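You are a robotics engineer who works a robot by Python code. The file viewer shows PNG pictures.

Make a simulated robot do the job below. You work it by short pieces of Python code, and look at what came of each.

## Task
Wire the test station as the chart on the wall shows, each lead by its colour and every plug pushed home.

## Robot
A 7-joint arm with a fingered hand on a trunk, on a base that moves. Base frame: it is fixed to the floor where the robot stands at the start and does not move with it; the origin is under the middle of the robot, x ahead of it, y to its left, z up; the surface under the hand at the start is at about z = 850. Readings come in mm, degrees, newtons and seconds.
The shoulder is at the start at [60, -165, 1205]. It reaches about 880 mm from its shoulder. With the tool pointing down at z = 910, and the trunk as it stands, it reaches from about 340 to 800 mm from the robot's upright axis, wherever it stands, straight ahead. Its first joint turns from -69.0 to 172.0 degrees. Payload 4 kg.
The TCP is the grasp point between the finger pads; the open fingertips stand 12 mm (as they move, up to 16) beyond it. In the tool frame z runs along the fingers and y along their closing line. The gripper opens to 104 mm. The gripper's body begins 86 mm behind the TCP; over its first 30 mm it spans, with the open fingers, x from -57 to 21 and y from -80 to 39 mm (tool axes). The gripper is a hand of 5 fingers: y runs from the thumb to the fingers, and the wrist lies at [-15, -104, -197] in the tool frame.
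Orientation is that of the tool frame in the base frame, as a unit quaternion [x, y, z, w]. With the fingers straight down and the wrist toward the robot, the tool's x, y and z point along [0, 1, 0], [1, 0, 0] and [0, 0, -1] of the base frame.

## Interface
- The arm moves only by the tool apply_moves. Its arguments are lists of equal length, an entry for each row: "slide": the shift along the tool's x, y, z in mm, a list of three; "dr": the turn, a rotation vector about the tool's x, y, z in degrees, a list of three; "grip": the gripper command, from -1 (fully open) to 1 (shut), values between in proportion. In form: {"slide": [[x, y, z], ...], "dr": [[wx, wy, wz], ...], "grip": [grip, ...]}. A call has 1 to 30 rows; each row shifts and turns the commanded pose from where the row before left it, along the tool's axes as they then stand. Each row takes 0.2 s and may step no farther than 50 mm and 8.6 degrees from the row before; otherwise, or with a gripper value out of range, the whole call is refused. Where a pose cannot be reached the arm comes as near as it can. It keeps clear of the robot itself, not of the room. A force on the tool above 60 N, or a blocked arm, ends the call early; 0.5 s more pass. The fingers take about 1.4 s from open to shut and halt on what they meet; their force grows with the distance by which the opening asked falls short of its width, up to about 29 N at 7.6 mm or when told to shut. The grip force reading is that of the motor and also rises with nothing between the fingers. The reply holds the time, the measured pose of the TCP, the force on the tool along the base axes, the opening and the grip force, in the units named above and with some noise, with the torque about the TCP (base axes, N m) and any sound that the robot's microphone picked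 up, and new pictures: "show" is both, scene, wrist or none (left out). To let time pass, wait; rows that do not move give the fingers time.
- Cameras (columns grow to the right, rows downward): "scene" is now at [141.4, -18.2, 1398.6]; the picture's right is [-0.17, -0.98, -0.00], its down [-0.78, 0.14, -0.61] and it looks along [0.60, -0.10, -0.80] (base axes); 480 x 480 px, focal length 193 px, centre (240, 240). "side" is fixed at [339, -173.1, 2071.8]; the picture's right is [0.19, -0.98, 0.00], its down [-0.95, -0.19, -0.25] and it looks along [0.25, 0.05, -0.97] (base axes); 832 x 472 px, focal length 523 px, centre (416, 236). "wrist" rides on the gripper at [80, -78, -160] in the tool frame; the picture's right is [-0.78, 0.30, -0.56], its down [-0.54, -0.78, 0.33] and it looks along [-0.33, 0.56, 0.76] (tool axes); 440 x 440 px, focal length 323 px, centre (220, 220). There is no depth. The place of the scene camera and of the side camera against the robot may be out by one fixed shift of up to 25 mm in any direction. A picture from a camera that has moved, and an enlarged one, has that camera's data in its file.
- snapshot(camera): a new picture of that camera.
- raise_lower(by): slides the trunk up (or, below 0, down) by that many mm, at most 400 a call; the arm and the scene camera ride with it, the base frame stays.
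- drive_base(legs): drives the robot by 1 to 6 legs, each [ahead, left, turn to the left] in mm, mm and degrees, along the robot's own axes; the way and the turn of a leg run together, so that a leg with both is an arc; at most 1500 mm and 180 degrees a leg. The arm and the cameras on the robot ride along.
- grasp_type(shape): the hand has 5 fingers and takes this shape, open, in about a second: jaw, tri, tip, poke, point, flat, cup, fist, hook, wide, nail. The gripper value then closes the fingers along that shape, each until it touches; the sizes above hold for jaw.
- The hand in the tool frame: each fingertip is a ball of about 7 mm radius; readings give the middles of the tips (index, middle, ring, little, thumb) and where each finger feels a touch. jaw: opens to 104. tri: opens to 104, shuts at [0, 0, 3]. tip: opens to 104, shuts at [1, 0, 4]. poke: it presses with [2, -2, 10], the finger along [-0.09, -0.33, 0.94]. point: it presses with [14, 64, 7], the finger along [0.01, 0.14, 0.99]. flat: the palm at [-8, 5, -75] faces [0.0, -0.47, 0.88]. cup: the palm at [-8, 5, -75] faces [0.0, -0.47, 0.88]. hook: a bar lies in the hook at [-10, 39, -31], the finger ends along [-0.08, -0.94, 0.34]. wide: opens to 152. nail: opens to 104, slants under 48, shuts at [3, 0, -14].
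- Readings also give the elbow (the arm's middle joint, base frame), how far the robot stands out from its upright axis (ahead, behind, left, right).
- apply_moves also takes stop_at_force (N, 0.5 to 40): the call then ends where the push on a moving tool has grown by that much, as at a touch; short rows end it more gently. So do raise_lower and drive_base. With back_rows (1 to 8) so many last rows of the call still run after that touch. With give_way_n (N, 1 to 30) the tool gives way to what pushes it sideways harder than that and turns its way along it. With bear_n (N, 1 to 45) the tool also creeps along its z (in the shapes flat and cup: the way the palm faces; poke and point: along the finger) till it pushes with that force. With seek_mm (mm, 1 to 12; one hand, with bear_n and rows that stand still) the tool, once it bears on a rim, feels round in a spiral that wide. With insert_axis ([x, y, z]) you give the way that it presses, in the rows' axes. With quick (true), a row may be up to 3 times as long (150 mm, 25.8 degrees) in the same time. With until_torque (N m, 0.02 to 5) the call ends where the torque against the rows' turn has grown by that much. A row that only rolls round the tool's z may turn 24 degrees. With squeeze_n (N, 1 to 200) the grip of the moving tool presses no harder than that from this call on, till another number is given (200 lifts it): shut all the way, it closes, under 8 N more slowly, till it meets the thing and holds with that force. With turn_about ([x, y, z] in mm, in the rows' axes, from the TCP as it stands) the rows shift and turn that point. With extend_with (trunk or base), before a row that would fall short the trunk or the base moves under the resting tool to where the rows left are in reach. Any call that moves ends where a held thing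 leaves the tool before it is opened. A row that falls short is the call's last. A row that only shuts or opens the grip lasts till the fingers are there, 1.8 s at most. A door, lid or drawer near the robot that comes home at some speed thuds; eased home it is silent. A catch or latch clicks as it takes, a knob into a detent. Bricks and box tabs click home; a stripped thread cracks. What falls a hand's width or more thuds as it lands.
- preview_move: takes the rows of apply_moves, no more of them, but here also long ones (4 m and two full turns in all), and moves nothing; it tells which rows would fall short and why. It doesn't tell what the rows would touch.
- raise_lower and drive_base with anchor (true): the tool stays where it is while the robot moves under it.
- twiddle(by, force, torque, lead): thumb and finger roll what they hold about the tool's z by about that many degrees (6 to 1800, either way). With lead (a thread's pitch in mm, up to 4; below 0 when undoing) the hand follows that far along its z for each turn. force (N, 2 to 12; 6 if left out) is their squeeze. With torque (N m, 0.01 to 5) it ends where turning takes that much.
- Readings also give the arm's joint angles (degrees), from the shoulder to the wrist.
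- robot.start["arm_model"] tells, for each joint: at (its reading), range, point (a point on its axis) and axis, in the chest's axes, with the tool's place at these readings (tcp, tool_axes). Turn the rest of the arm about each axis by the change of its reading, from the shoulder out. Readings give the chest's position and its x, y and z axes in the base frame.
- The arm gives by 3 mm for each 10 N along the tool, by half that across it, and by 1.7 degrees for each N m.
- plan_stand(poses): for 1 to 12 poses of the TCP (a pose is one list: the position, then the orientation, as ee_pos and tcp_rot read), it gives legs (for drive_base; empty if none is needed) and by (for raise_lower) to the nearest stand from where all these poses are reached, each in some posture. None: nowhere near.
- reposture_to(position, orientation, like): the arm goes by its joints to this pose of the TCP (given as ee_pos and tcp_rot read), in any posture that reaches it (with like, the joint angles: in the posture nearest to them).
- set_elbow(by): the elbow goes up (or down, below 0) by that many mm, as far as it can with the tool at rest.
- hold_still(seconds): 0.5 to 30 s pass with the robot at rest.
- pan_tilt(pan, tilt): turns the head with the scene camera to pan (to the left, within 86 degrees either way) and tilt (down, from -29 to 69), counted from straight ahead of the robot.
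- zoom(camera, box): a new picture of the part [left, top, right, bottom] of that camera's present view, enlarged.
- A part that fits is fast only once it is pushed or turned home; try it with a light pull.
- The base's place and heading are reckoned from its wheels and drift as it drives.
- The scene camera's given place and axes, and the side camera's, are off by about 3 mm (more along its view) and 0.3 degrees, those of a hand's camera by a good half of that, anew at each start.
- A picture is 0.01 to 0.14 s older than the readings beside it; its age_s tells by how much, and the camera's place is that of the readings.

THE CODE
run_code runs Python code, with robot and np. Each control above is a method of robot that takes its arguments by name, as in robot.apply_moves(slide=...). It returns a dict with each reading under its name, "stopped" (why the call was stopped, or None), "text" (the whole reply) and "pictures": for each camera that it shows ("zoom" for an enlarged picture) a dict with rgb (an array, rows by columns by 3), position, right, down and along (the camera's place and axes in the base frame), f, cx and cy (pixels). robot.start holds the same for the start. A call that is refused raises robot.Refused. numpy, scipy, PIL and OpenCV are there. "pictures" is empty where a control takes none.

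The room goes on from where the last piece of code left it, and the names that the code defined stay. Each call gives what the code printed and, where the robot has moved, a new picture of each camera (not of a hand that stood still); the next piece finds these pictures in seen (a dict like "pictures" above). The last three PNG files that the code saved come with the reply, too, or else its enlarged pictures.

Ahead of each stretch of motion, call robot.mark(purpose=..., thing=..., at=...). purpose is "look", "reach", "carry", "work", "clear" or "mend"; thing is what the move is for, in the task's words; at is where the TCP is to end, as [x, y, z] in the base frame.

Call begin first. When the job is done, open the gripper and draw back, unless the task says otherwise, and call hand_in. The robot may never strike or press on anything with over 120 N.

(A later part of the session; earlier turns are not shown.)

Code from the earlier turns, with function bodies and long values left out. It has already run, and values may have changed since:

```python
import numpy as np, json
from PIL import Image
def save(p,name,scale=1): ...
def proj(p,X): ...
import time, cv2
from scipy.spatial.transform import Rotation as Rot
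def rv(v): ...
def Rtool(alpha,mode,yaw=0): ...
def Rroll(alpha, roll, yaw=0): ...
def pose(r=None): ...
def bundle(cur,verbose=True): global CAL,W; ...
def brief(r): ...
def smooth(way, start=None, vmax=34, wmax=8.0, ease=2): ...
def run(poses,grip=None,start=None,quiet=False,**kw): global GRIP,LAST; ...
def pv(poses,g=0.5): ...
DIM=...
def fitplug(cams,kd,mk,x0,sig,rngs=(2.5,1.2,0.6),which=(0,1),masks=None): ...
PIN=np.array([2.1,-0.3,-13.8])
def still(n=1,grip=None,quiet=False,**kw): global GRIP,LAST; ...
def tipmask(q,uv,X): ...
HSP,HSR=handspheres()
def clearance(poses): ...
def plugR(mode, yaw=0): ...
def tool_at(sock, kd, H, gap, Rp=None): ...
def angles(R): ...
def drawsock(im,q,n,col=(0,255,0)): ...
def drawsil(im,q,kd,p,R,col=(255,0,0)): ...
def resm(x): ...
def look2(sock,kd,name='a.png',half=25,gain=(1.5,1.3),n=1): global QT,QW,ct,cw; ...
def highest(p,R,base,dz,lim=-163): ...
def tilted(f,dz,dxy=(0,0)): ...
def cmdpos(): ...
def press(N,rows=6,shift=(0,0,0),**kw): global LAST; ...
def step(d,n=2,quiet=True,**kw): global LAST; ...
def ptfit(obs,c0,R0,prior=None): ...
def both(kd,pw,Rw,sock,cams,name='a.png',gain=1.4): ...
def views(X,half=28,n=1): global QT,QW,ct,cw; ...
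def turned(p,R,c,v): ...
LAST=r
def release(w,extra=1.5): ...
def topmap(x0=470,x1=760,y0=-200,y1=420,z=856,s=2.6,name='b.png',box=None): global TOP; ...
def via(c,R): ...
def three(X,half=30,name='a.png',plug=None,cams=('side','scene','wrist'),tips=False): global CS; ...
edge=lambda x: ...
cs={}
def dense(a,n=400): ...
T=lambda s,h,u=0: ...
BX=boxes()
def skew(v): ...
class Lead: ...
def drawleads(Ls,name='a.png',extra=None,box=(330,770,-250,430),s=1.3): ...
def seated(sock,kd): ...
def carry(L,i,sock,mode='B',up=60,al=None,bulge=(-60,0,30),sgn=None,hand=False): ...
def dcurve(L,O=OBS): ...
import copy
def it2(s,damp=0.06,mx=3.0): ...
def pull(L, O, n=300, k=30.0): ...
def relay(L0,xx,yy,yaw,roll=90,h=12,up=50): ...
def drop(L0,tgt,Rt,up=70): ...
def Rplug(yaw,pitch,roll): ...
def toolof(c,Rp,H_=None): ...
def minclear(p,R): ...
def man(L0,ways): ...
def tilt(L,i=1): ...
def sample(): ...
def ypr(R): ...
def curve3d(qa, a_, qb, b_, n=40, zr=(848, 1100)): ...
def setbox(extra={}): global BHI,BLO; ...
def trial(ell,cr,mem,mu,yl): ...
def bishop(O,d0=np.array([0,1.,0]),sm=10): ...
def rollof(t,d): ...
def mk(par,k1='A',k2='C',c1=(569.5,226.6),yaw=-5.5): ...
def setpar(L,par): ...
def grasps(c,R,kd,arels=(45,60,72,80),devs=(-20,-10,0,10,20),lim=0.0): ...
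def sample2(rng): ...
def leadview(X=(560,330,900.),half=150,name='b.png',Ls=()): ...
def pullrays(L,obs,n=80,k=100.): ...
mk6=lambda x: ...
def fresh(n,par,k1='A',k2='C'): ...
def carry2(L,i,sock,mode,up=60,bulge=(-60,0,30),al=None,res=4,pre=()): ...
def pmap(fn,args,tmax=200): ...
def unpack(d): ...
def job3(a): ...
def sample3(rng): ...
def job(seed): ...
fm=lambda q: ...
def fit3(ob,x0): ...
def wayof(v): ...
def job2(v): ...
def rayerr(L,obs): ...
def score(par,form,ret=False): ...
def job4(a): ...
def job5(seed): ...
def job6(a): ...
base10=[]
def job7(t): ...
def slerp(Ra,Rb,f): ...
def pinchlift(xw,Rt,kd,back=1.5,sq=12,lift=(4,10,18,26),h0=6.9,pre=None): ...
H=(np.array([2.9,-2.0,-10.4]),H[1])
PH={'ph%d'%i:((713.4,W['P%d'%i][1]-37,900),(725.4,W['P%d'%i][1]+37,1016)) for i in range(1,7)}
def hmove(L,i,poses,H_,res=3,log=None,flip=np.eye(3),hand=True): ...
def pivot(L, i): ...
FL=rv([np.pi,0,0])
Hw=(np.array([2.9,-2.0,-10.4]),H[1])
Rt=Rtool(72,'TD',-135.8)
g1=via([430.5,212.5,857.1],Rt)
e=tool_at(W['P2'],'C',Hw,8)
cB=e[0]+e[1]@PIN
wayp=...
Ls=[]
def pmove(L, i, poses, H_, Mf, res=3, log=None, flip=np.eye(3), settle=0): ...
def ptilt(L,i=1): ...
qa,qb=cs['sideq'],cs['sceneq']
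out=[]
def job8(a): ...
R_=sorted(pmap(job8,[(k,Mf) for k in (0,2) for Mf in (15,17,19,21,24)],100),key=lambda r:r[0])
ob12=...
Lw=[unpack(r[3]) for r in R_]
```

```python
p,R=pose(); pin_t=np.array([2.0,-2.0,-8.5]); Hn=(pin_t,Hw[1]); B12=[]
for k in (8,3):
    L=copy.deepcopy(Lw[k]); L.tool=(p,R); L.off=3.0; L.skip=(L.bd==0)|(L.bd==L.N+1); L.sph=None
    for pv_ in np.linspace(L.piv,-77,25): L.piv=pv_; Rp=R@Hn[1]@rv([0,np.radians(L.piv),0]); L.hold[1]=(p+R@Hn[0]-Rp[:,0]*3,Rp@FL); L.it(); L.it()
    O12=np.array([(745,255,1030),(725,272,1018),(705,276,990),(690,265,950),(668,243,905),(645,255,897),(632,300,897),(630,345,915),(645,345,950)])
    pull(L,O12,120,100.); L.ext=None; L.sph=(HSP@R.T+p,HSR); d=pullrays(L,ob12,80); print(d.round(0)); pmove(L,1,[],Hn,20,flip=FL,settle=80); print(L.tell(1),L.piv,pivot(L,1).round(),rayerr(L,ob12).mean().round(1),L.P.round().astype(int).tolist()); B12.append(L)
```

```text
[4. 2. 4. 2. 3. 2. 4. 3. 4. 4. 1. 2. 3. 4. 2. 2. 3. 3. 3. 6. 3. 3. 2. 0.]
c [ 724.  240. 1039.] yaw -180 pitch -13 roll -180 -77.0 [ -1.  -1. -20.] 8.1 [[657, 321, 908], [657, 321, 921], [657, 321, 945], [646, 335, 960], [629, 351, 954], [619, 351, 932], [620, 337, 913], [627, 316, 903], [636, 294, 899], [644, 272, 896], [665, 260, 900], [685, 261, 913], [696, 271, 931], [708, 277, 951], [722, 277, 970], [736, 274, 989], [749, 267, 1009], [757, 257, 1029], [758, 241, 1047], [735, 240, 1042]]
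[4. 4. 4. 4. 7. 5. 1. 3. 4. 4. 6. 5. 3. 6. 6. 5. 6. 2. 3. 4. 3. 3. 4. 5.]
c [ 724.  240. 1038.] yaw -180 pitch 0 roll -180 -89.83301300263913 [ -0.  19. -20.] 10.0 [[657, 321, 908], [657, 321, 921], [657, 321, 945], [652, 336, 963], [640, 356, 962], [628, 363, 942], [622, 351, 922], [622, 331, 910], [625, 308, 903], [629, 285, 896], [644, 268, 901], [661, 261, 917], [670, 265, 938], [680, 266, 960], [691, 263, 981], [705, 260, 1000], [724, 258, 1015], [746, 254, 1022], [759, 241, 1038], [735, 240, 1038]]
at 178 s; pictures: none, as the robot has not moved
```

```python
def HS(c,al,yaw=0,roll=90): R_=Rroll(al,roll,yaw); return np.array(c,float)-R_@pin_t,R_
MS={'a':[HS((712,240,1080),14),HS((722,240,1080),12),HS((738,238,1068),8),HS((753,238,1062),2),HS((735,238,1052),4),HS((719,238.5,1040),4)],
    'b':[HS((712,240,1100),14),HS((722,240,1100),12),HS((738,236,1088),8),HS((753,228,1080),2),HS((740,205,1070),4),HS((719,238.5,1040),4)],
    'c':[HS((712,240,1080),14),HS((722,240,1080),12),HS((738,238,1068),8),HS((753,238,1062),2),HS((745,195,1062),2),HS((700,190,1062),4),HS((719,238.5,1040),4)],
    'd':[HS((712,240,1120),14),HS((722,240,1120),12),HS((738,238,1108),8),HS((753,238,1102),2),HS((735,238,1070),4),HS((719,238.5,1040),4)],
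    'e':[HS((712,225,1075),14),HS((722,210,1075),12),HS((738,205,1063),8),HS((753,200,1057),2),HS((730,205,1055),4),HS((719,238.5,1040),4)]}
def job9(a):
    n,k,Mf=a; L=copy.deepcopy(B12[k]); o=[]
    for w_ in MS[n]:
        lg=[]; pmove(L,1,[w_],Hn,Mf,flip=FL,log=lg,settle=10); o.append((round(ptilt(L)),round(lg[-1][4])))
    pmove(L,1,[],Hn,Mf,flip=FL,settle=60); return a,o,round(ptilt(L)),pivot(L,1).round(),L.P[12:19].round().astype(int).tolist()
for r in sorted(pmap(job9,[(n,k,Mf) for n in MS for k in (0,1) for Mf in (17,23)],150),key=lambda r:r[0]): print(r[:4],r[4][::2])
```

```text
(('a', 0, 17), [(130, -21), (135, -19), (149, -38), (175, -92), (175, 9), (163, 38)], 163, array([ -2., -14.,   1.])) [[687, 276, 933], [733, 277, 940], [756, 252, 967], [730, 239, 1004]]
(('a', 0, 23), [(126, -27), (129, -25), (148, -51), (174, -103), (175, 9), (166, 39)], 166, array([ -2., -21.,   1.])) [[687, 276, 933], [734, 276, 940], [756, 251, 967], [729, 239, 1003]]
(('a', 1, 17), [(134, -24), (141, -25), (150, -32), (174, -89), (172, 17), (167, 32)], 167, array([  0., -16., -14.])) [[673, 308, 916], [700, 310, 954], [724, 277, 977], [728, 239, 1003]]
(('a', 1, 23), [(132, -31), (140, -31), (150, -37), (174, -95), (176, 19), (167, 40)], 167, array([  0., -19., -13.])) [[673, 308, 916], [700, 310, 954], [724, 277, 977], [728, 239, 1003]]
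(('b', 0, 17), [(149, -20), (148, -18), (151, -37), (175, -53), (177, 2), (164, 24)], 164, array([ -3., -14.,   6.])) [[691, 279, 933], [738, 277, 940], [756, 248, 966], [730, 238, 1004]]
(('b', 0, 23), [(136, -26), (137, -24), (148, -44), (174, -70), (175, 3), (167, 26)], 167, array([ -3., -21.,  10.])) [[694, 282, 933], [740, 274, 940], [756, 242, 965], [729, 238, 1003]]
(('b', 1, 17), [(161, -23), (167, -21), (165, -19), (-179, -24), (-177, -11), (159, 32)], 159, array([  0., -14.,   4.])) [[669, 292, 930], [681, 296, 976], [704, 274, 1010], [733, 239, 1005]]
(('b', 1, 23), [(157, -26), (163, -27), (163, -23), (177, -29), (179, -12), (165, 30)], 165, array([ -1., -17.,   8.])) [[696, 342, 951], [702, 318, 992], [717, 282, 1018], [729, 239, 1004]]
(('c', 0, 17), [(130, -21), (135, -19), (149, -38), (175, -92), (175, -15), (154, 24), (154, 6)], 154, array([-3., -6.,  4.])) [[689, 281, 933], [735, 279, 941], [757, 249, 966], [736, 238, 1006]]
(('c', 0, 23), [(126, -27), (129, -25), (148, -51), (174, -103), (174, -16), (156, 35), (156, 7)], 156, array([-3., -7.,  4.])) [[690, 281, 933], [735, 279, 941], [757, 249, 966], [735, 238, 1005]]
(('c', 1, 17), [(134, -24), (141, -25), (150, -32), (174, -89), (-164, -15), (-163, 6), (-162, -8)], -162, array([0., 8., 1.])) [[634, 292, 915], [635, 265, 952], [671, 244, 974], [707, 238, 1004]]
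(('c', 1, 23), [(132, -31), (140, -31), (150, -37), (174, -95), (-168, -20), (-167, 5), (-167, -7)], -167, array([-1.,  7., 27.])) [[688, 284, 925], [706, 244, 938], [711, 211, 964], [710, 237, 1003]]
(('d', 0, 17), [(157, -17), (157, -19), (153, -15), (174, -76), (176, 8), (164, 27)], 164, array([ -3., -15.,   6.])) [[698, 288, 936], [743, 273, 938], [756, 240, 965], [730, 238, 1004]]
(('d', 0, 23), [(150, -25), (150, -25), (150, -34), (173, -85), (175, 8), (167, 26)], 167, array([ -2., -22.,   6.])) [[700, 293, 936], [741, 268, 938], [756, 238, 964], [729, 238, 1003]]
(('d', 1, 17), [(163, -14), (163, -18), (172, -19), (-178, -21), (-175, -15), (-163, -2)], -163, array([ 0.,  2., -2.])) [[682, 296, 879], [681, 269, 919], [693, 248, 960], [708, 239, 1004]]
(('d', 1, 23), [(159, -18), (157, -23), (154, -24), (175, -68), (-179, -6), (-166, -6)], -166, array([ 0.,  8., -2.])) [[683, 300, 880], [685, 272, 919], [696, 249, 959], [710, 239, 1003]]
(('e', 0, 17), [(125, -22), (142, -21), (150, -37), (174, -88), (175, 6), (163, 22)], 163, array([ -3., -13.,   7.])) [[695, 286, 933], [740, 277, 941], [756, 244, 965], [730, 238, 1004]]
(('e', 0, 23), [(121, -29), (137, -27), (148, -40), (174, -99), (175, 6), (167, 29)], 167, array([ -3., -22.,  12.])) [[695, 286, 932], [740, 277, 941], [756, 244, 965], [729, 238, 1003]]
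(('e', 1, 17), [(137, -24), (159, -23), (174, -23), (-162, -40), (-173, 30), (166, 15)], 166, array([  1., -14.,  -7.])) [[686, 326, 930], [701, 320, 973], [724, 281, 987], [729, 239, 1003]]
(('e', 1, 23), [(135, -29), (155, -28), (170, -28), (-166, -46), (-171, 36), (168, 19)], 168, array([  1., -21.,  -6.])) [[684, 322, 927], [701, 319, 970], [724, 281, 986], [728, 239, 1003]]
at 178 s; pictures: none, as the robot has not moved
```

```python
CON=[(HS((705,240,1029),16),85),(HS((694,240,1020),13),93),(HS((697,240,1003),8),48),(HS((703,240,990),3),18),(HS((709.5,240,988),1),0)]
def forced(L,CON):
    for (pt,Rt),tl in CON:
        p0,R0=L.tool; pv0=L.piv; al=angles(Rt)[0]; pv1=-(tl+18-al)
        for f in np.linspace(0,1,13)[1:]:
            p_,R_=p0+(pt-p0)*f,slerp(R0,Rt,f); L.tool=(p_,R_); L.piv=pv0+(pv1-pv0)*f; pmove(L,1,[],Hn,1e9,flip=FL,settle=3)
    pmove(L,1,[],Hn,1e9,flip=FL,settle=50)
B13=[]
for L0 in B12:
    L=copy.deepcopy(L0); forced(L,CON); B13.append(L); print(round(ptilt(L)),pivot(L,1).round(),L.P[8:20].round().astype(int).tolist())
MS={'up':[HS((706,240,1040),1),HS((719,238.5,1040),1)],
    'r60':[HS((706,180,990),1),HS((706,190,1040),1),HS((719,238.5,1040),1)],
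    'r120':[HS((706,120,990),1),HS((706,130,1040),1),HS((719,238.5,1040),1)],
    'front':[HS((650,220,975),1),HS((690,200,1020),1),HS((706,225,1042),1),HS((719,238.5,1040),1)],
    'rfront':[HS((690,170,985),1),HS((640,160,985),1),HS((690,190,1030),1),HS((706,225,1042),1),HS((719,238.5,1040),1)],
    'left':[HS((700,262,985),1),HS((670,255,1000),1),HS((700,245,1040),1),HS((719,238.5,1040),1)]}
def job9(a):
    n,k,Mf=a; L=copy.deepcopy(B13[k]); o=[]
    for w_ in MS[n]:
        lg=[]; pmove(L,1,[w_],Hn,Mf,flip=FL,log=lg,settle=10); lg=np.array(lg); o.append((round(ptilt(L)),round(lg[:,4].min()),round(lg[:,4].max())))
    pmove(L,1,[],Hn,Mf,flip=FL,settle=60); return a,o,round(ptilt(L)),pivot(L,1).round(),L.P[12:19].round().astype(int).tolist()
for r in sorted(pmap(job9,[(n,k,Mf) for n in MS for k in (0,1) for Mf in (20,)],150),key=lambda r:r[0]): print(r[:4],r[4][::2])
```

```text
1 [ -3.   4. -13.] [[632, 296, 903], [644, 276, 897], [667, 271, 897], [688, 279, 906], [694, 288, 927], [702, 293, 949], [711, 293, 971], [717, 290, 994], [720, 281, 1016], [718, 263, 1031], [710, 241, 1026], [710, 240, 1002]]
1 [ -3.   6. -20.] [[626, 325, 909], [637, 308, 897], [658, 298, 896], [680, 299, 907], [689, 304, 929], [698, 303, 951], [707, 299, 972], [715, 292, 994], [719, 282, 1015], [717, 263, 1030], [710, 241, 1026], [710, 240, 1002]]
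(('front', 0, 20), [(1, -5, -4), (1, -6, -5), (1, -8, -7), (1, -8, -7)], 1, array([ -3.,   8., -19.])) [[705, 285, 962], [719, 283, 1007], [730, 273, 1053], [720, 240, 1078]]
(('front', 1, 20), [(1, -8, -2), (1, -9, -5), (1, -8, -7), (1, -7, -5)], 1, array([ -3.,   4., -27.])) [[707, 310, 974], [714, 299, 1019], [723, 281, 1062], [720, 240, 1078]]
(('left', 0, 20), [(1, -4, -2), (1, -12, -3), (1, -7, -5), (1, -6, -3)], 1, array([ -3.,   2., -24.])) [[700, 309, 967], [710, 295, 1012], [720, 278, 1055], [720, 240, 1078]]
(('left', 1, 20), [(1, -6, -2), (1, -18, -4), (1, -5, -3), (1, -3, -1)], 0, array([-4., -5., -7.])) [[603, 278, 1109], [650, 277, 1115], [694, 259, 1111], [719, 239, 1078]]
(('r120', 0, 20), [(1, -6, -1), (1, -5, -2), (1, -7, -5)], 1, array([1., 7., 3.])) [[698, 240, 974], [718, 234, 1017], [747, 229, 1054], [720, 238, 1078]]
(('r120', 1, 20), [(1, -6, 2), (1, -4, 0), (1, -6, -2)], 1, array([-3.,  3., -7.])) [[708, 258, 989], [725, 270, 1031], [742, 271, 1074], [720, 239, 1078]]
(('r60', 0, 20), [(1, -6, -1), (1, -7, -2), (1, -7, -5)], 1, array([ -3.,   9., -17.])) [[707, 277, 961], [722, 278, 1006], [733, 271, 1052], [720, 239, 1078]]
(('r60', 1, 20), [(1, -6, 2), (1, -7, -1), (1, -7, -6)], 1, array([ -3.,   6., -19.])) [[708, 296, 974], [719, 290, 1020], [730, 278, 1064], [720, 239, 1078]]
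(('rfront', 0, 20), [(1, -7, -2), (1, -9, -4), (1, -9, -8), (1, -10, -9), (1, -9, -6)], 1, array([ -3.,   9., -17.])) [[707, 277, 961], [722, 278, 1006], [733, 271, 1052], [720, 239, 1078]]
(('rfront', 1, 20), [(1, -7, 1), (1, -15, -5), (1, -14, -11), (1, -12, -11), (1, -10, -8)], 1, array([ -3.,  10., -25.])) [[707, 281, 963], [720, 282, 1009], [731, 274, 1054], [720, 240, 1078]]
(('up', 0, 20), [(1, -5, -1), (1, -6, -4)], 1, array([ -3.,   4., -23.])) [[702, 302, 965], [712, 292, 1010], [723, 277, 1054], [720, 240, 1078]]
(('up', 1, 20), [(1, -7, 1), (1, -7, -5)], 1, array([ -4.,   5., -13.])) [[704, 369, 1095], [722, 325, 1098], [727, 277, 1102], [720, 239, 1078]]
at 178 s; pictures: none, as the robot has not moved
```

```python
P=smooth([c[0] for c in CON[:4]],vmax=6,wmax=3,ease=1); print(len(P),pv(P,1),clearance(P))
robot.mark(purpose='mend',thing='white lead, small plug',at=P[-1][0].tolist())
run(P,stop_at_force=4); still(1)
p,R=pose(); three(p+R@pin_t,half=35,name='a.png',cams=('side','wrist'))
```

```text
12 every row is in reach {'left': (21.1, 0, [-15, -104, -197]), 'rack': (21.6, 11, [-31, 23, -34]), 'phones': (7.8, 11, [3, 13, -13])}
t 181.4 p [709.8, 238.4, 989.2] F [0.3, 0.2, 1.1] T [0.0, -0.01, -0.01] w 6.7 ff 5.8 q [101, 6, -130, 63, -141, 100, 27] el [372, 89, 1125]
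   > touch: [[-1.0, 3.8, -7.9], -, -, -, [-0.5, -9.1, -7.3]]
   > joints allow a turn about the tool's z of: [170.0, -50.0]
   tips [4.1, 9.4, -14.3] [3.1, -14.5, -15.4]
   err [-1.58  0.4   1.64] [0.25 0.16 0.07]
t 181.7 p [709.8, 238.2, 989.3] F [0.0, 0.5, 0.2] T [0.01, 0.02, -0.01] w 6.7 ff 5.8 q [101, 6, -130, 63, -141, 100, 27] el [372, 89, 1125]
   > mean force: [0.35, 0.43, -0.04]
   > touch: [[-1.2, 4.8, -8.0], -, -, -, [-0.7, -9.3, -7.1]]
   > joints allow a turn about the tool's z of: [170.0, -50.0]
   tips [4.1, 9.4, -14.3] [3.1, -14.5, -15.4]
at 182 s; pictures: scene, wrist, side, a.png
```

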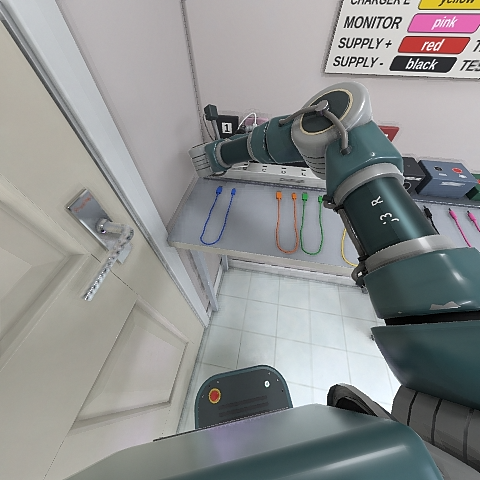

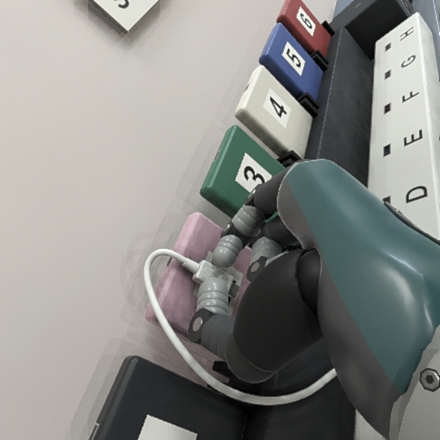

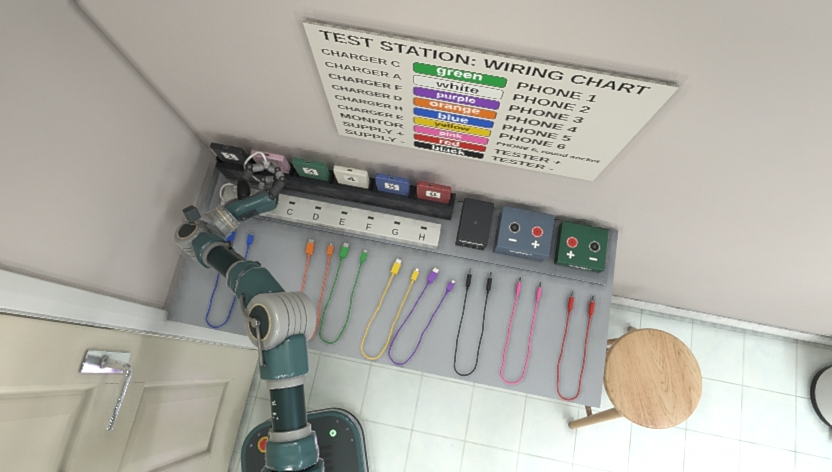

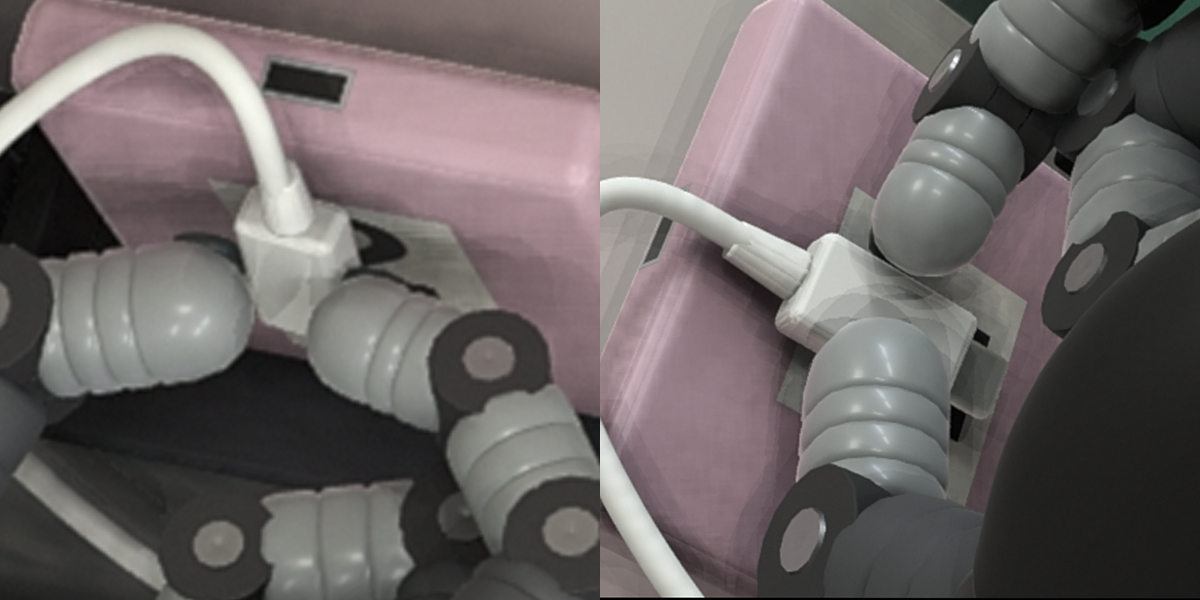

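```python
p,R=pose(); Rt=Rroll(0.5,90,-2.0); print('thumb/index x',(Rt@np.array(LAST['fingertips'][4]))[0],(Rt@np.array(LAST['fingertips'][0]))[0])
c_=p+R@pin_t; tg=np.array([714.5,c_[1],c_[2]-1])
P=[(c_+(tg-c_)*f-slerp(R,Rt,min(1,f*2))@pin_t,slerp(R,Rt,min(1,f*2))) for f in np.linspace(0,1,8)[1:]]
run(P,stop_at_force=2.5); still(2)
p,R=pose(); three(p+R@pin_t,half=25,name='a.png',cams=('side','wrist'))
```

```text
thumb/index x -14.856954225766765 -14.583042926821228
t 182.8 p [713.6, 238.2, 989.4] F [-0.4, -0.1, -0.4] T [0.0, 0.0, 0.01] w 6.6 ff 5.7 q [100, 5, -131, 60, -142, 100, 27] el [372, 92, 1123]
   > touch: [[0.1, 3.8, -8.0], -, -, -, [0.2, -7.2, -8.0]]
   > joints allow a turn about the tool's z of: [170.0, -50.0]
   > stopped in row 3: the force on the tool changed by as much as was asked; the commanded pose now lies on the row's line, as far along as the tool got
   tips [4.1, 9.4, -14.3] [3.9, -12.3, -15.5]
   err [-9.31  0.32  0.7 ] [0.1  1.44 0.95]
t 183.4 p [714.0, 238.0, 989.7] F [0.5, 0.0, -0.1] T [0.0, -0.02, 0.03] w 6.6 ff 5.7 q [100, 5, -131, 60, -142, 100, 27] el [372, 92, 1123]
   > mean force: [-0.47, -0.12, 0.38]
   > touch: [[0.2, 4.7, -7.5], -, -, -, [-0.1, -8.4, -7.9]]
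   > joints allow a turn about the tool's z of: [170.0, -50.0]
   tips [4.1, 9.4, -14.3] [3.9, -12.3, -15.5]
at 183 s; pictures: scene, wrist, side, a.png
```

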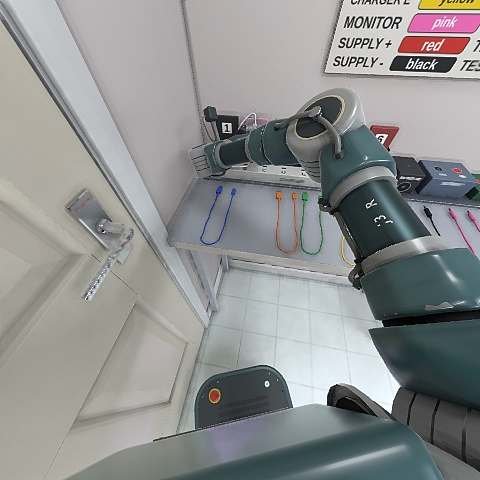

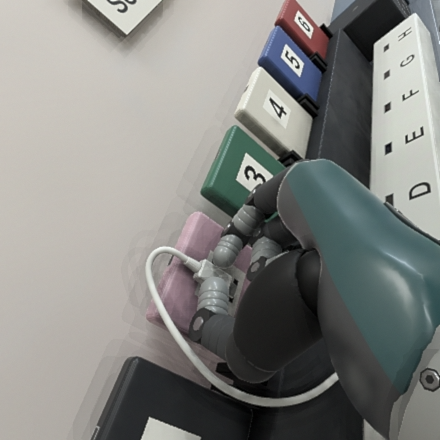

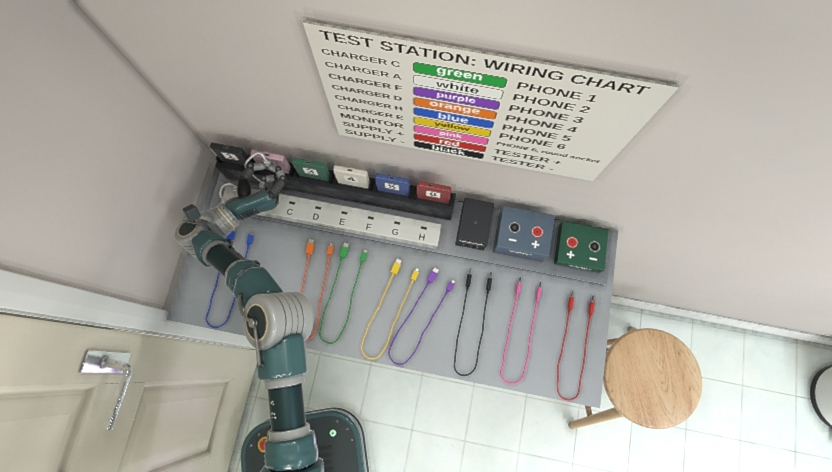

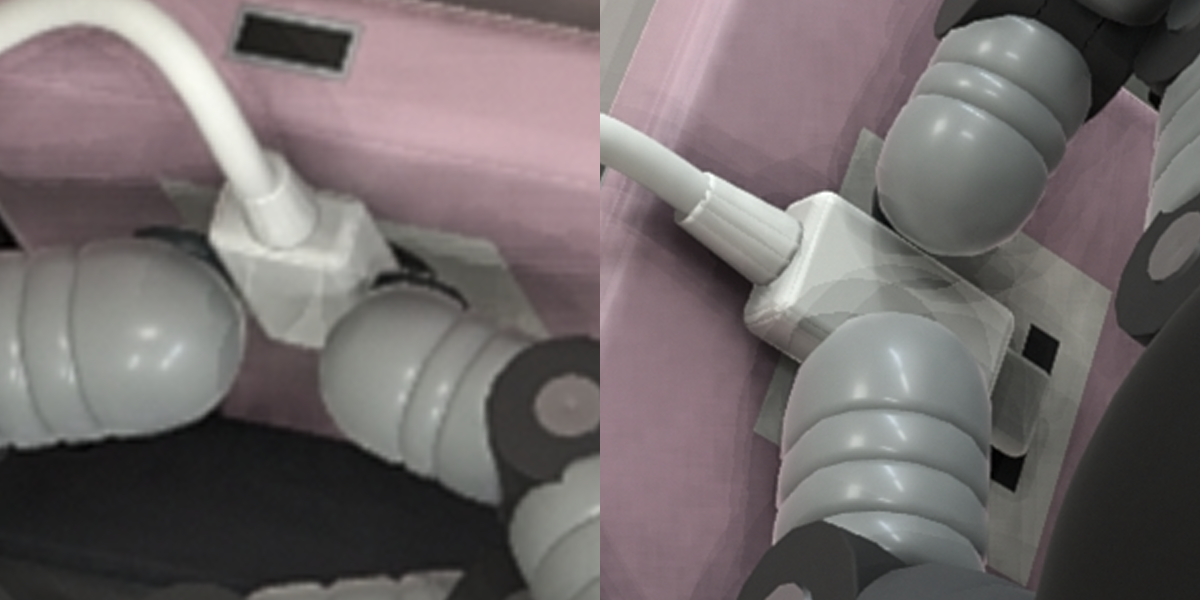

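```python
import time, inspect
p,R=pose(); print(p,R.round(3)); brief(LAST)
c=p+R@pin_t
three(c,30,'a.png',tips=True)
save(robot.snapshot(camera='side')['pictures']['side'],'b.png')
save(robot.snapshot(camera='scene')['pictures']['scene'],'c.png')
print(cmdpos())
```

```text
[714.  238.  989.7] [[ 0.03 -0.02  1.  ]
 [-0.   -1.   -0.02]
 [ 1.   -0.   -0.03]]
t 183.4 p [714.0, 238.0, 989.7] F [0.5, 0.0, -0.1] T [0.0, -0.02, 0.03] w 6.6 ff 5.7 q [100, 5, -131, 60, -142, 100, 27] el [372, 92, 1123]
   > mean force: [-0.47, -0.12, 0.38]
   > touch: [[0.2, 4.7, -7.5], -, -, -, [-0.1, -8.4, -7.9]]
   > joints allow a turn about the tool's z of: [170.0, -50.0]
   tips [4.1, 9.4, -14.3] [3.9, -12.3, -15.5]
[714.31 237.7  988.96]
at 183 s; pictures: scene, wrist, side, a.png, b.png, c.png
```

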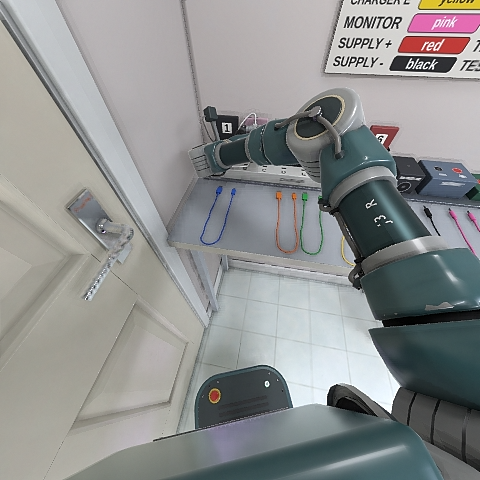

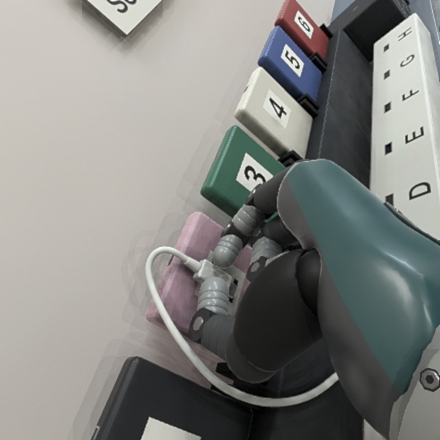

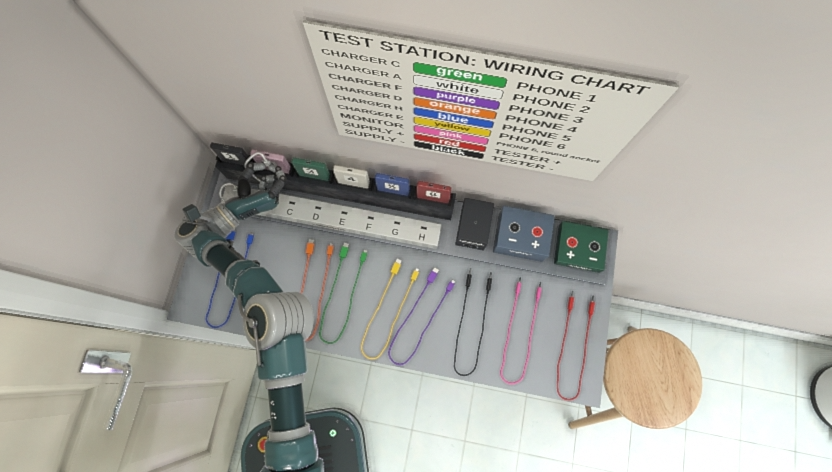

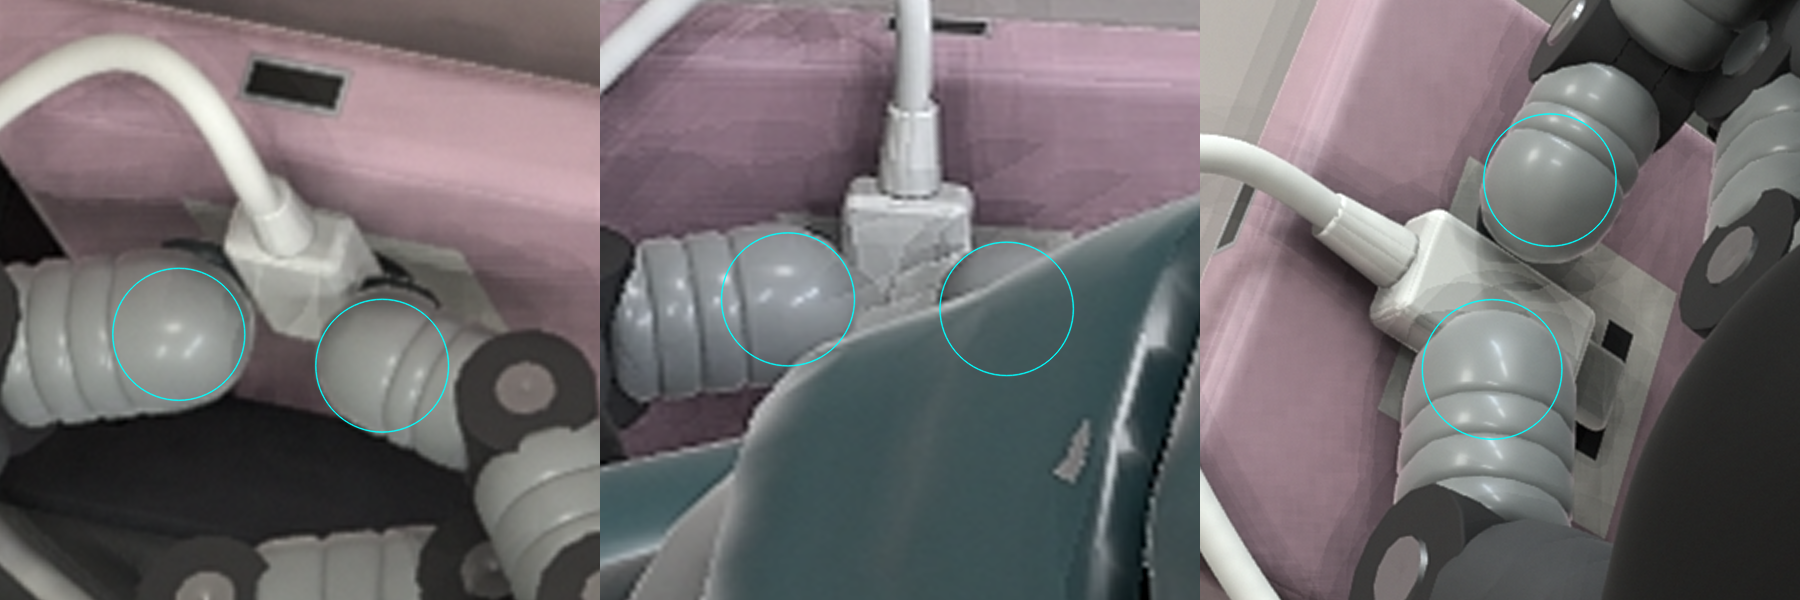

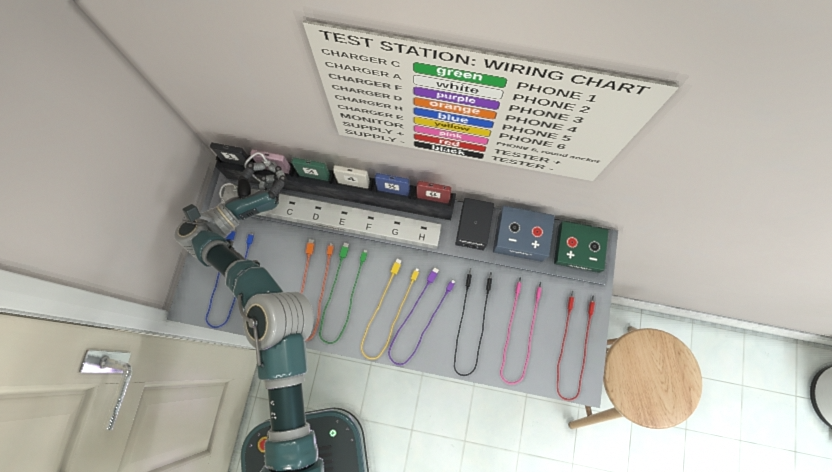

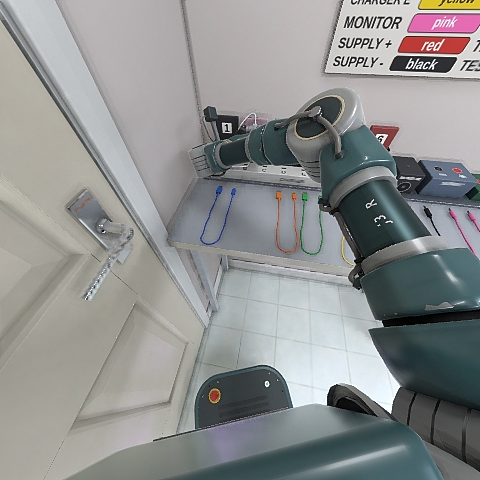

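```python
print(DIM)
p,R=pose(); c0=p+R@np.array([0.8,-2,-6]); R0=plugR('')
out=[]
for cam in ('side','scene','wrist'):
    q=CS[cam][1]; im=q['rgb'].copy(); drawsil(im,q,'C',c0,R0); out.append(im)
Image.fromarray(np.hstack(out)).save('a.png'); print(c0)
```

```text
{'A': {'L': 26, 'W': 16, 'T': 8, 'l': 9, 'w': 12, 't': 4.5, 'r': 1.2, 'rm': 0.1}, 'C': {'L': 22, 'W': 12, 'T': 7, 'l': 6.2, 'w': 8.0, 't': 2.5, 'r': 1.2, 'rm': 0.8}, 'B': {'L': 28, 'W': 10.5, 'T': 10.5, 'l': 15.5, 'w': 4, 't': 4, 'r': 0, 'rm': 0}, 'J': {'L': 24.5, 'W': 8.7, 'T': 8.7, 'l': 13.5, 'w': 3.5, 't': 3.5, 'r': 0, 'rm': 0}}
[708.07 240.11 990.71]
at 183 s; pictures: a.png
```

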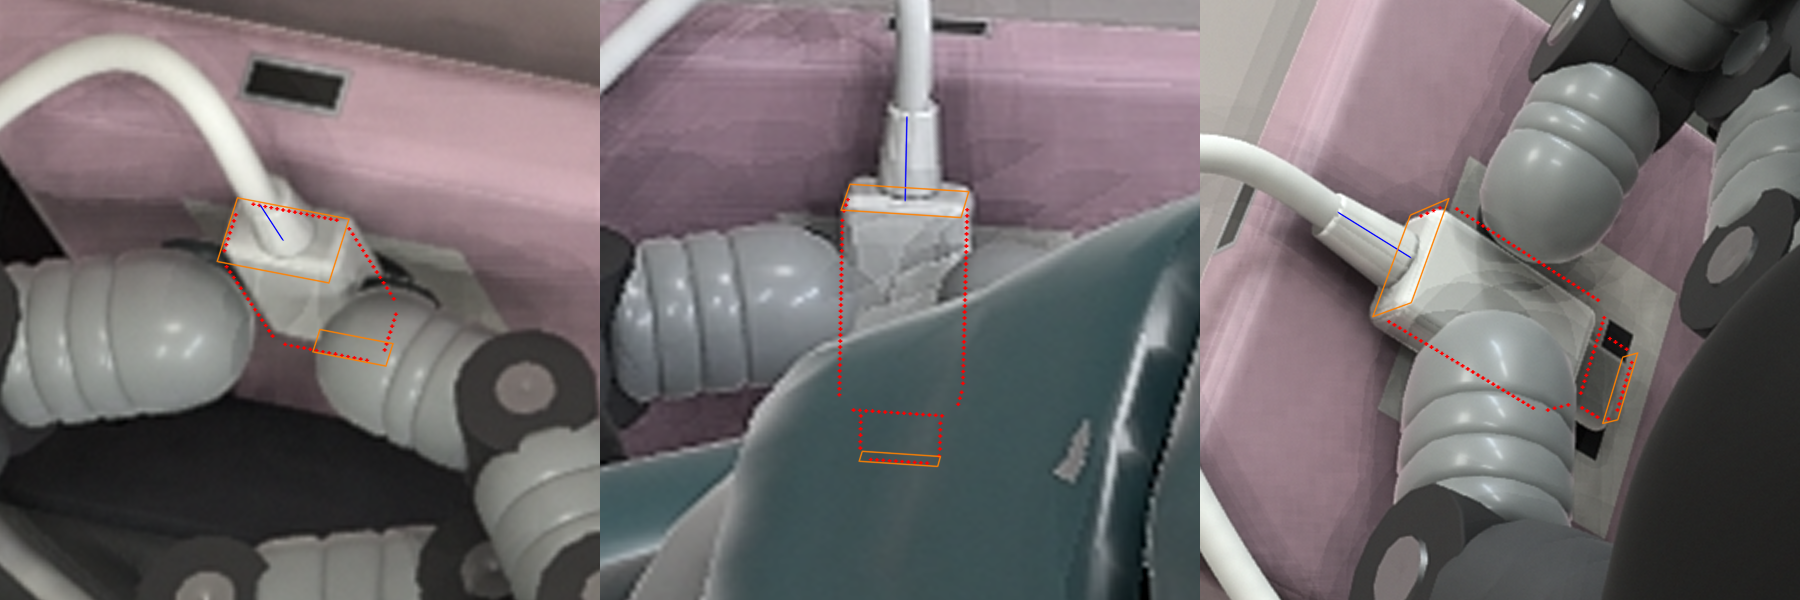

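```python
mk=lambda x:(c0+x[:3],rv(np.radians(x[3:]))@R0)
cw_=CS['wrist'][0]
x,fr,Qs=fitplug([cw_],'C',mk,np.array([0.5,0,1,0,3,0.]),np.array([2,2,2,6,6,6.]),masks=tipmask,rngs=(1.5,1.0,0.6))
print(x,fr); pw,Rw=mk(x); print(pw, R.T@(pw-p)); print(Rw.round(3))
out=[]
for cam in ('side','scene','wrist'):
    q=CS[cam][1]; im=q['rgb'].copy(); drawsil(im,q,'C',pw,Rw); drawsock(im,q,'P2'); out.append(im)
Image.fromarray(np.hstack(out)).save('a.png')
```

```text
[-3.12  2.84  2.68 -0.17 -2.11 -1.96] 0.875
[704.95 242.95 993.39] [ 3.37 -4.79 -9.26]
[[ 0.04 -0.03 -1.  ]
 [-0.   -1.    0.03]
 [-1.    0.   -0.04]]
at 183 s; pictures: a.png
```

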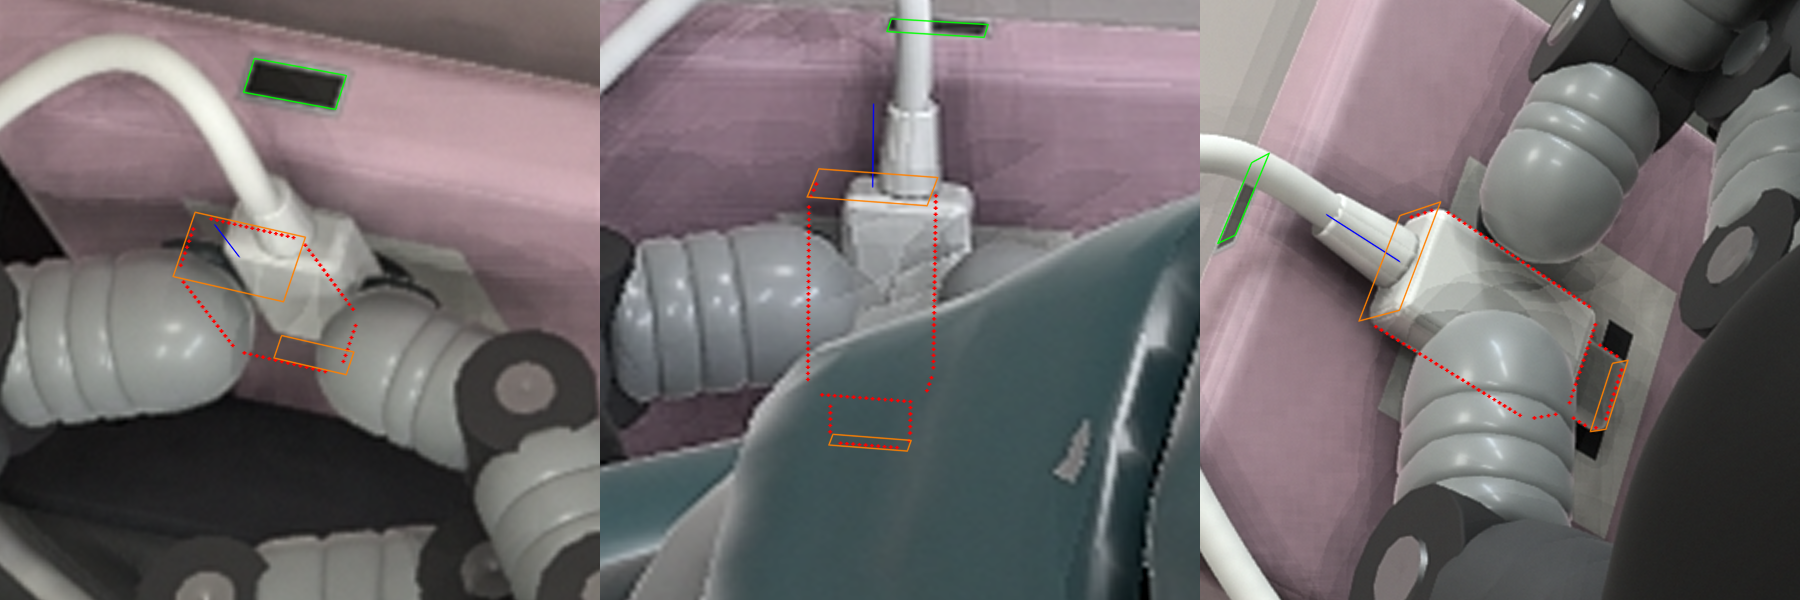

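```python
cams=[CS[k][0] for k in ('side','scene','wrist')]
def msk(q,uv,X):
    ok=tipmask(q,uv,X)
    if np.linalg.norm(np.array(q['position'])-np.array(CS['scene'][0]['position']))<5: ok=ok&(X[:,2]>993)
    return ok
x,fr,Qs=fitplug(cams,'C',mk,np.array([1.0,-0.5,1,0,0,0.]),np.array([2,2,2,6,6,6.]),masks=msk,rngs=(1.2,0.8,0.6))
print(x,fr); pw,Rw=mk(x); print(pw, R.T@(pw-p)); print(Rw.round(3))
out=[]
for cam in ('side','scene','wrist'):
    q=CS[cam][1]; im=q['rgb'].copy(); drawsil(im,q,'C',pw,Rw); drawsock(im,q,'P2'); out.append(im)
Image.fromarray(np.hstack(out)).save('a.png')
```

```text
[ 1.1   0.37  0.24  1.53  0.1  -0.21] 0.7261904761904762
[709.16 240.48 990.94] [ 1.07 -2.39 -4.92]
[[-0.   -0.   -1.  ]
 [ 0.03 -1.    0.  ]
 [-1.   -0.03  0.  ]]
at 183 s; pictures: a.png
```

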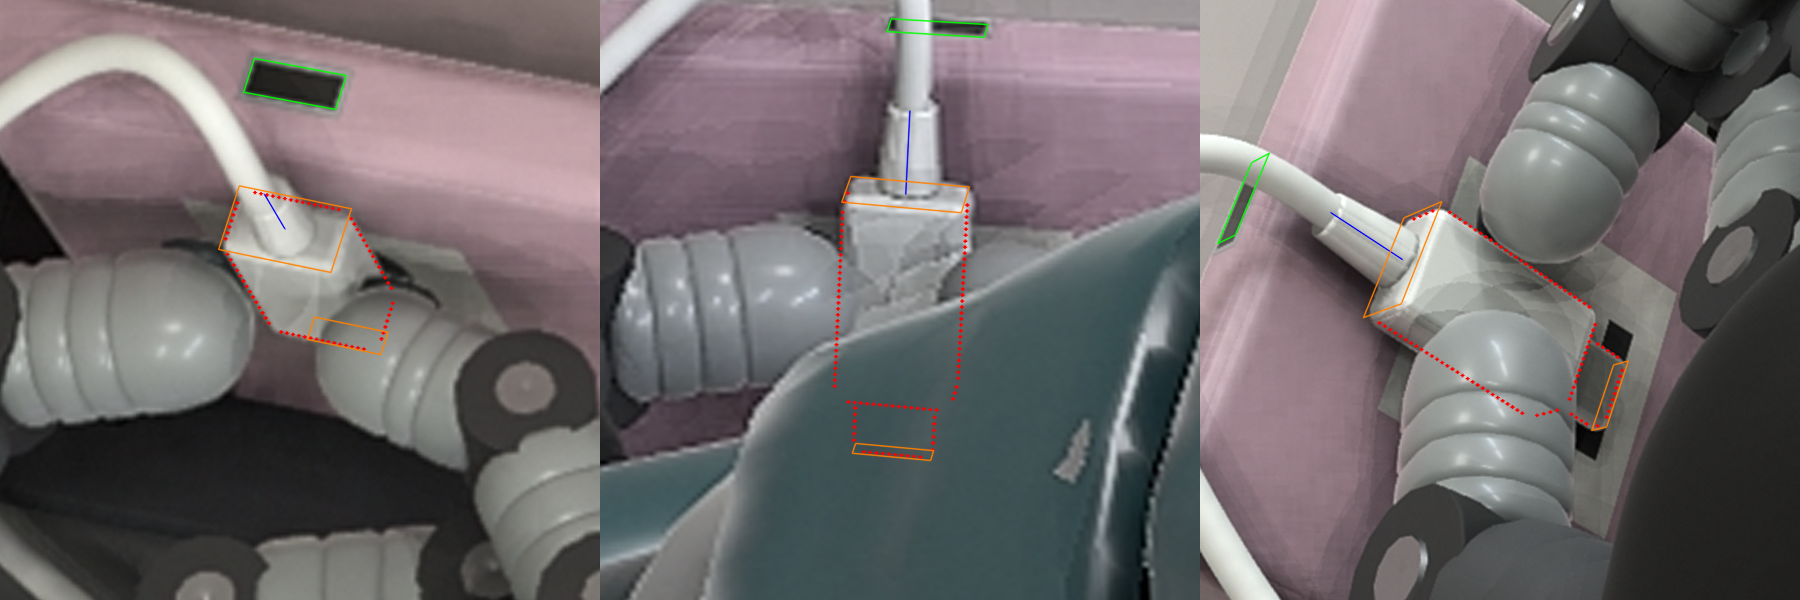

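```python
p,R=pose(); H=(R.T@(pw-p),R.T@Rw); print(H)
g=tool_at(W['P2'],'C',H,3.5); print(g[0], np.degrees(Rot.from_matrix(g[1]@R.T).as_rotvec()))
robot.mark(purpose='carry',thing='white lead, small plug to phone 2',at=g[0].tolist())
P=smooth([(p+[-3,0,8],R),(p+[-3,0,36],slerp(R,g[1],0.6)),(g[0]+[-9,0,2.5],g[1]),g],vmax=9)
print(len(P)); print(np.array([a for a,b in P]).round(1))
r=run(P); still(2)
p,R=pose(); pw,Rw=p+R@H[0],R@H[1]
three(pw+[0,0,-10],26,'a.png',plug=('C',pw,Rw))
```

```text
(array([ 1.07, -2.39, -4.92]), array([[-1.  , -0.03, -0.03],
       [-0.03,  1.  ,  0.01],
       [ 0.03,  0.02, -1.  ]]))
[ 724.13  235.94 1035.6 ] [-1.53 -0.1   0.21]
9
[[ 712.7  238.   992.2]
 [ 711.   238.   997.6]
 [ 711.   238.  1006.2]
 [ 711.   238.  1014.7]
 [ 711.   238.  1023.3]
 [ 711.8  237.3 1031.7]
 [ 716.1  235.9 1038.1]
 [ 721.6  235.9 1036.9]
 [ 724.1  235.9 1035.6]]
t 185.7 p [725.3, 236.2, 1035.3] F [-0.8, -1.0, -0.3] T [-0.01, -0.02, 0.01] w 6.6 ff 5.2 q [104, 6, -131, 60, -141, 99, 22] el [371, 88, 1146]
   > touch: [[-1.6, 3.9, -7.4], -, -, -, [-0.9, -8.2, -7.3]]
   > joints allow a turn about the tool's z of: [180.0, -50.0]
   tips [4.1, 9.4, -14.3] [3.9, -12.3, -15.5]
   err [ 1.17  0.26 -0.3 ] [-0.18 -0.37 -0.26]
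t 186.1 p [725.3, 236.4, 1035.3] F [0.7, -0.5, 0.2] T [-0.02, 0.01, 0.02] w 6.6 ff 5.6 q [104, 6, -131, 60, -141, 99, 22] el [371, 88, 1146]
   > mean force: [0.47, 0.05, -0.11]
   > touch: [[-1.3, 4.0, -8.1], -, -, -, [-1.0, -8.1, -8.5]]
   > joints allow a turn about the tool's z of: [180.0, -50.0]
   tips [4.1, 9.4, -14.3] [3.9, -12.3, -15.5]
at 186 s; pictures: scene, wrist, side, a.png
```

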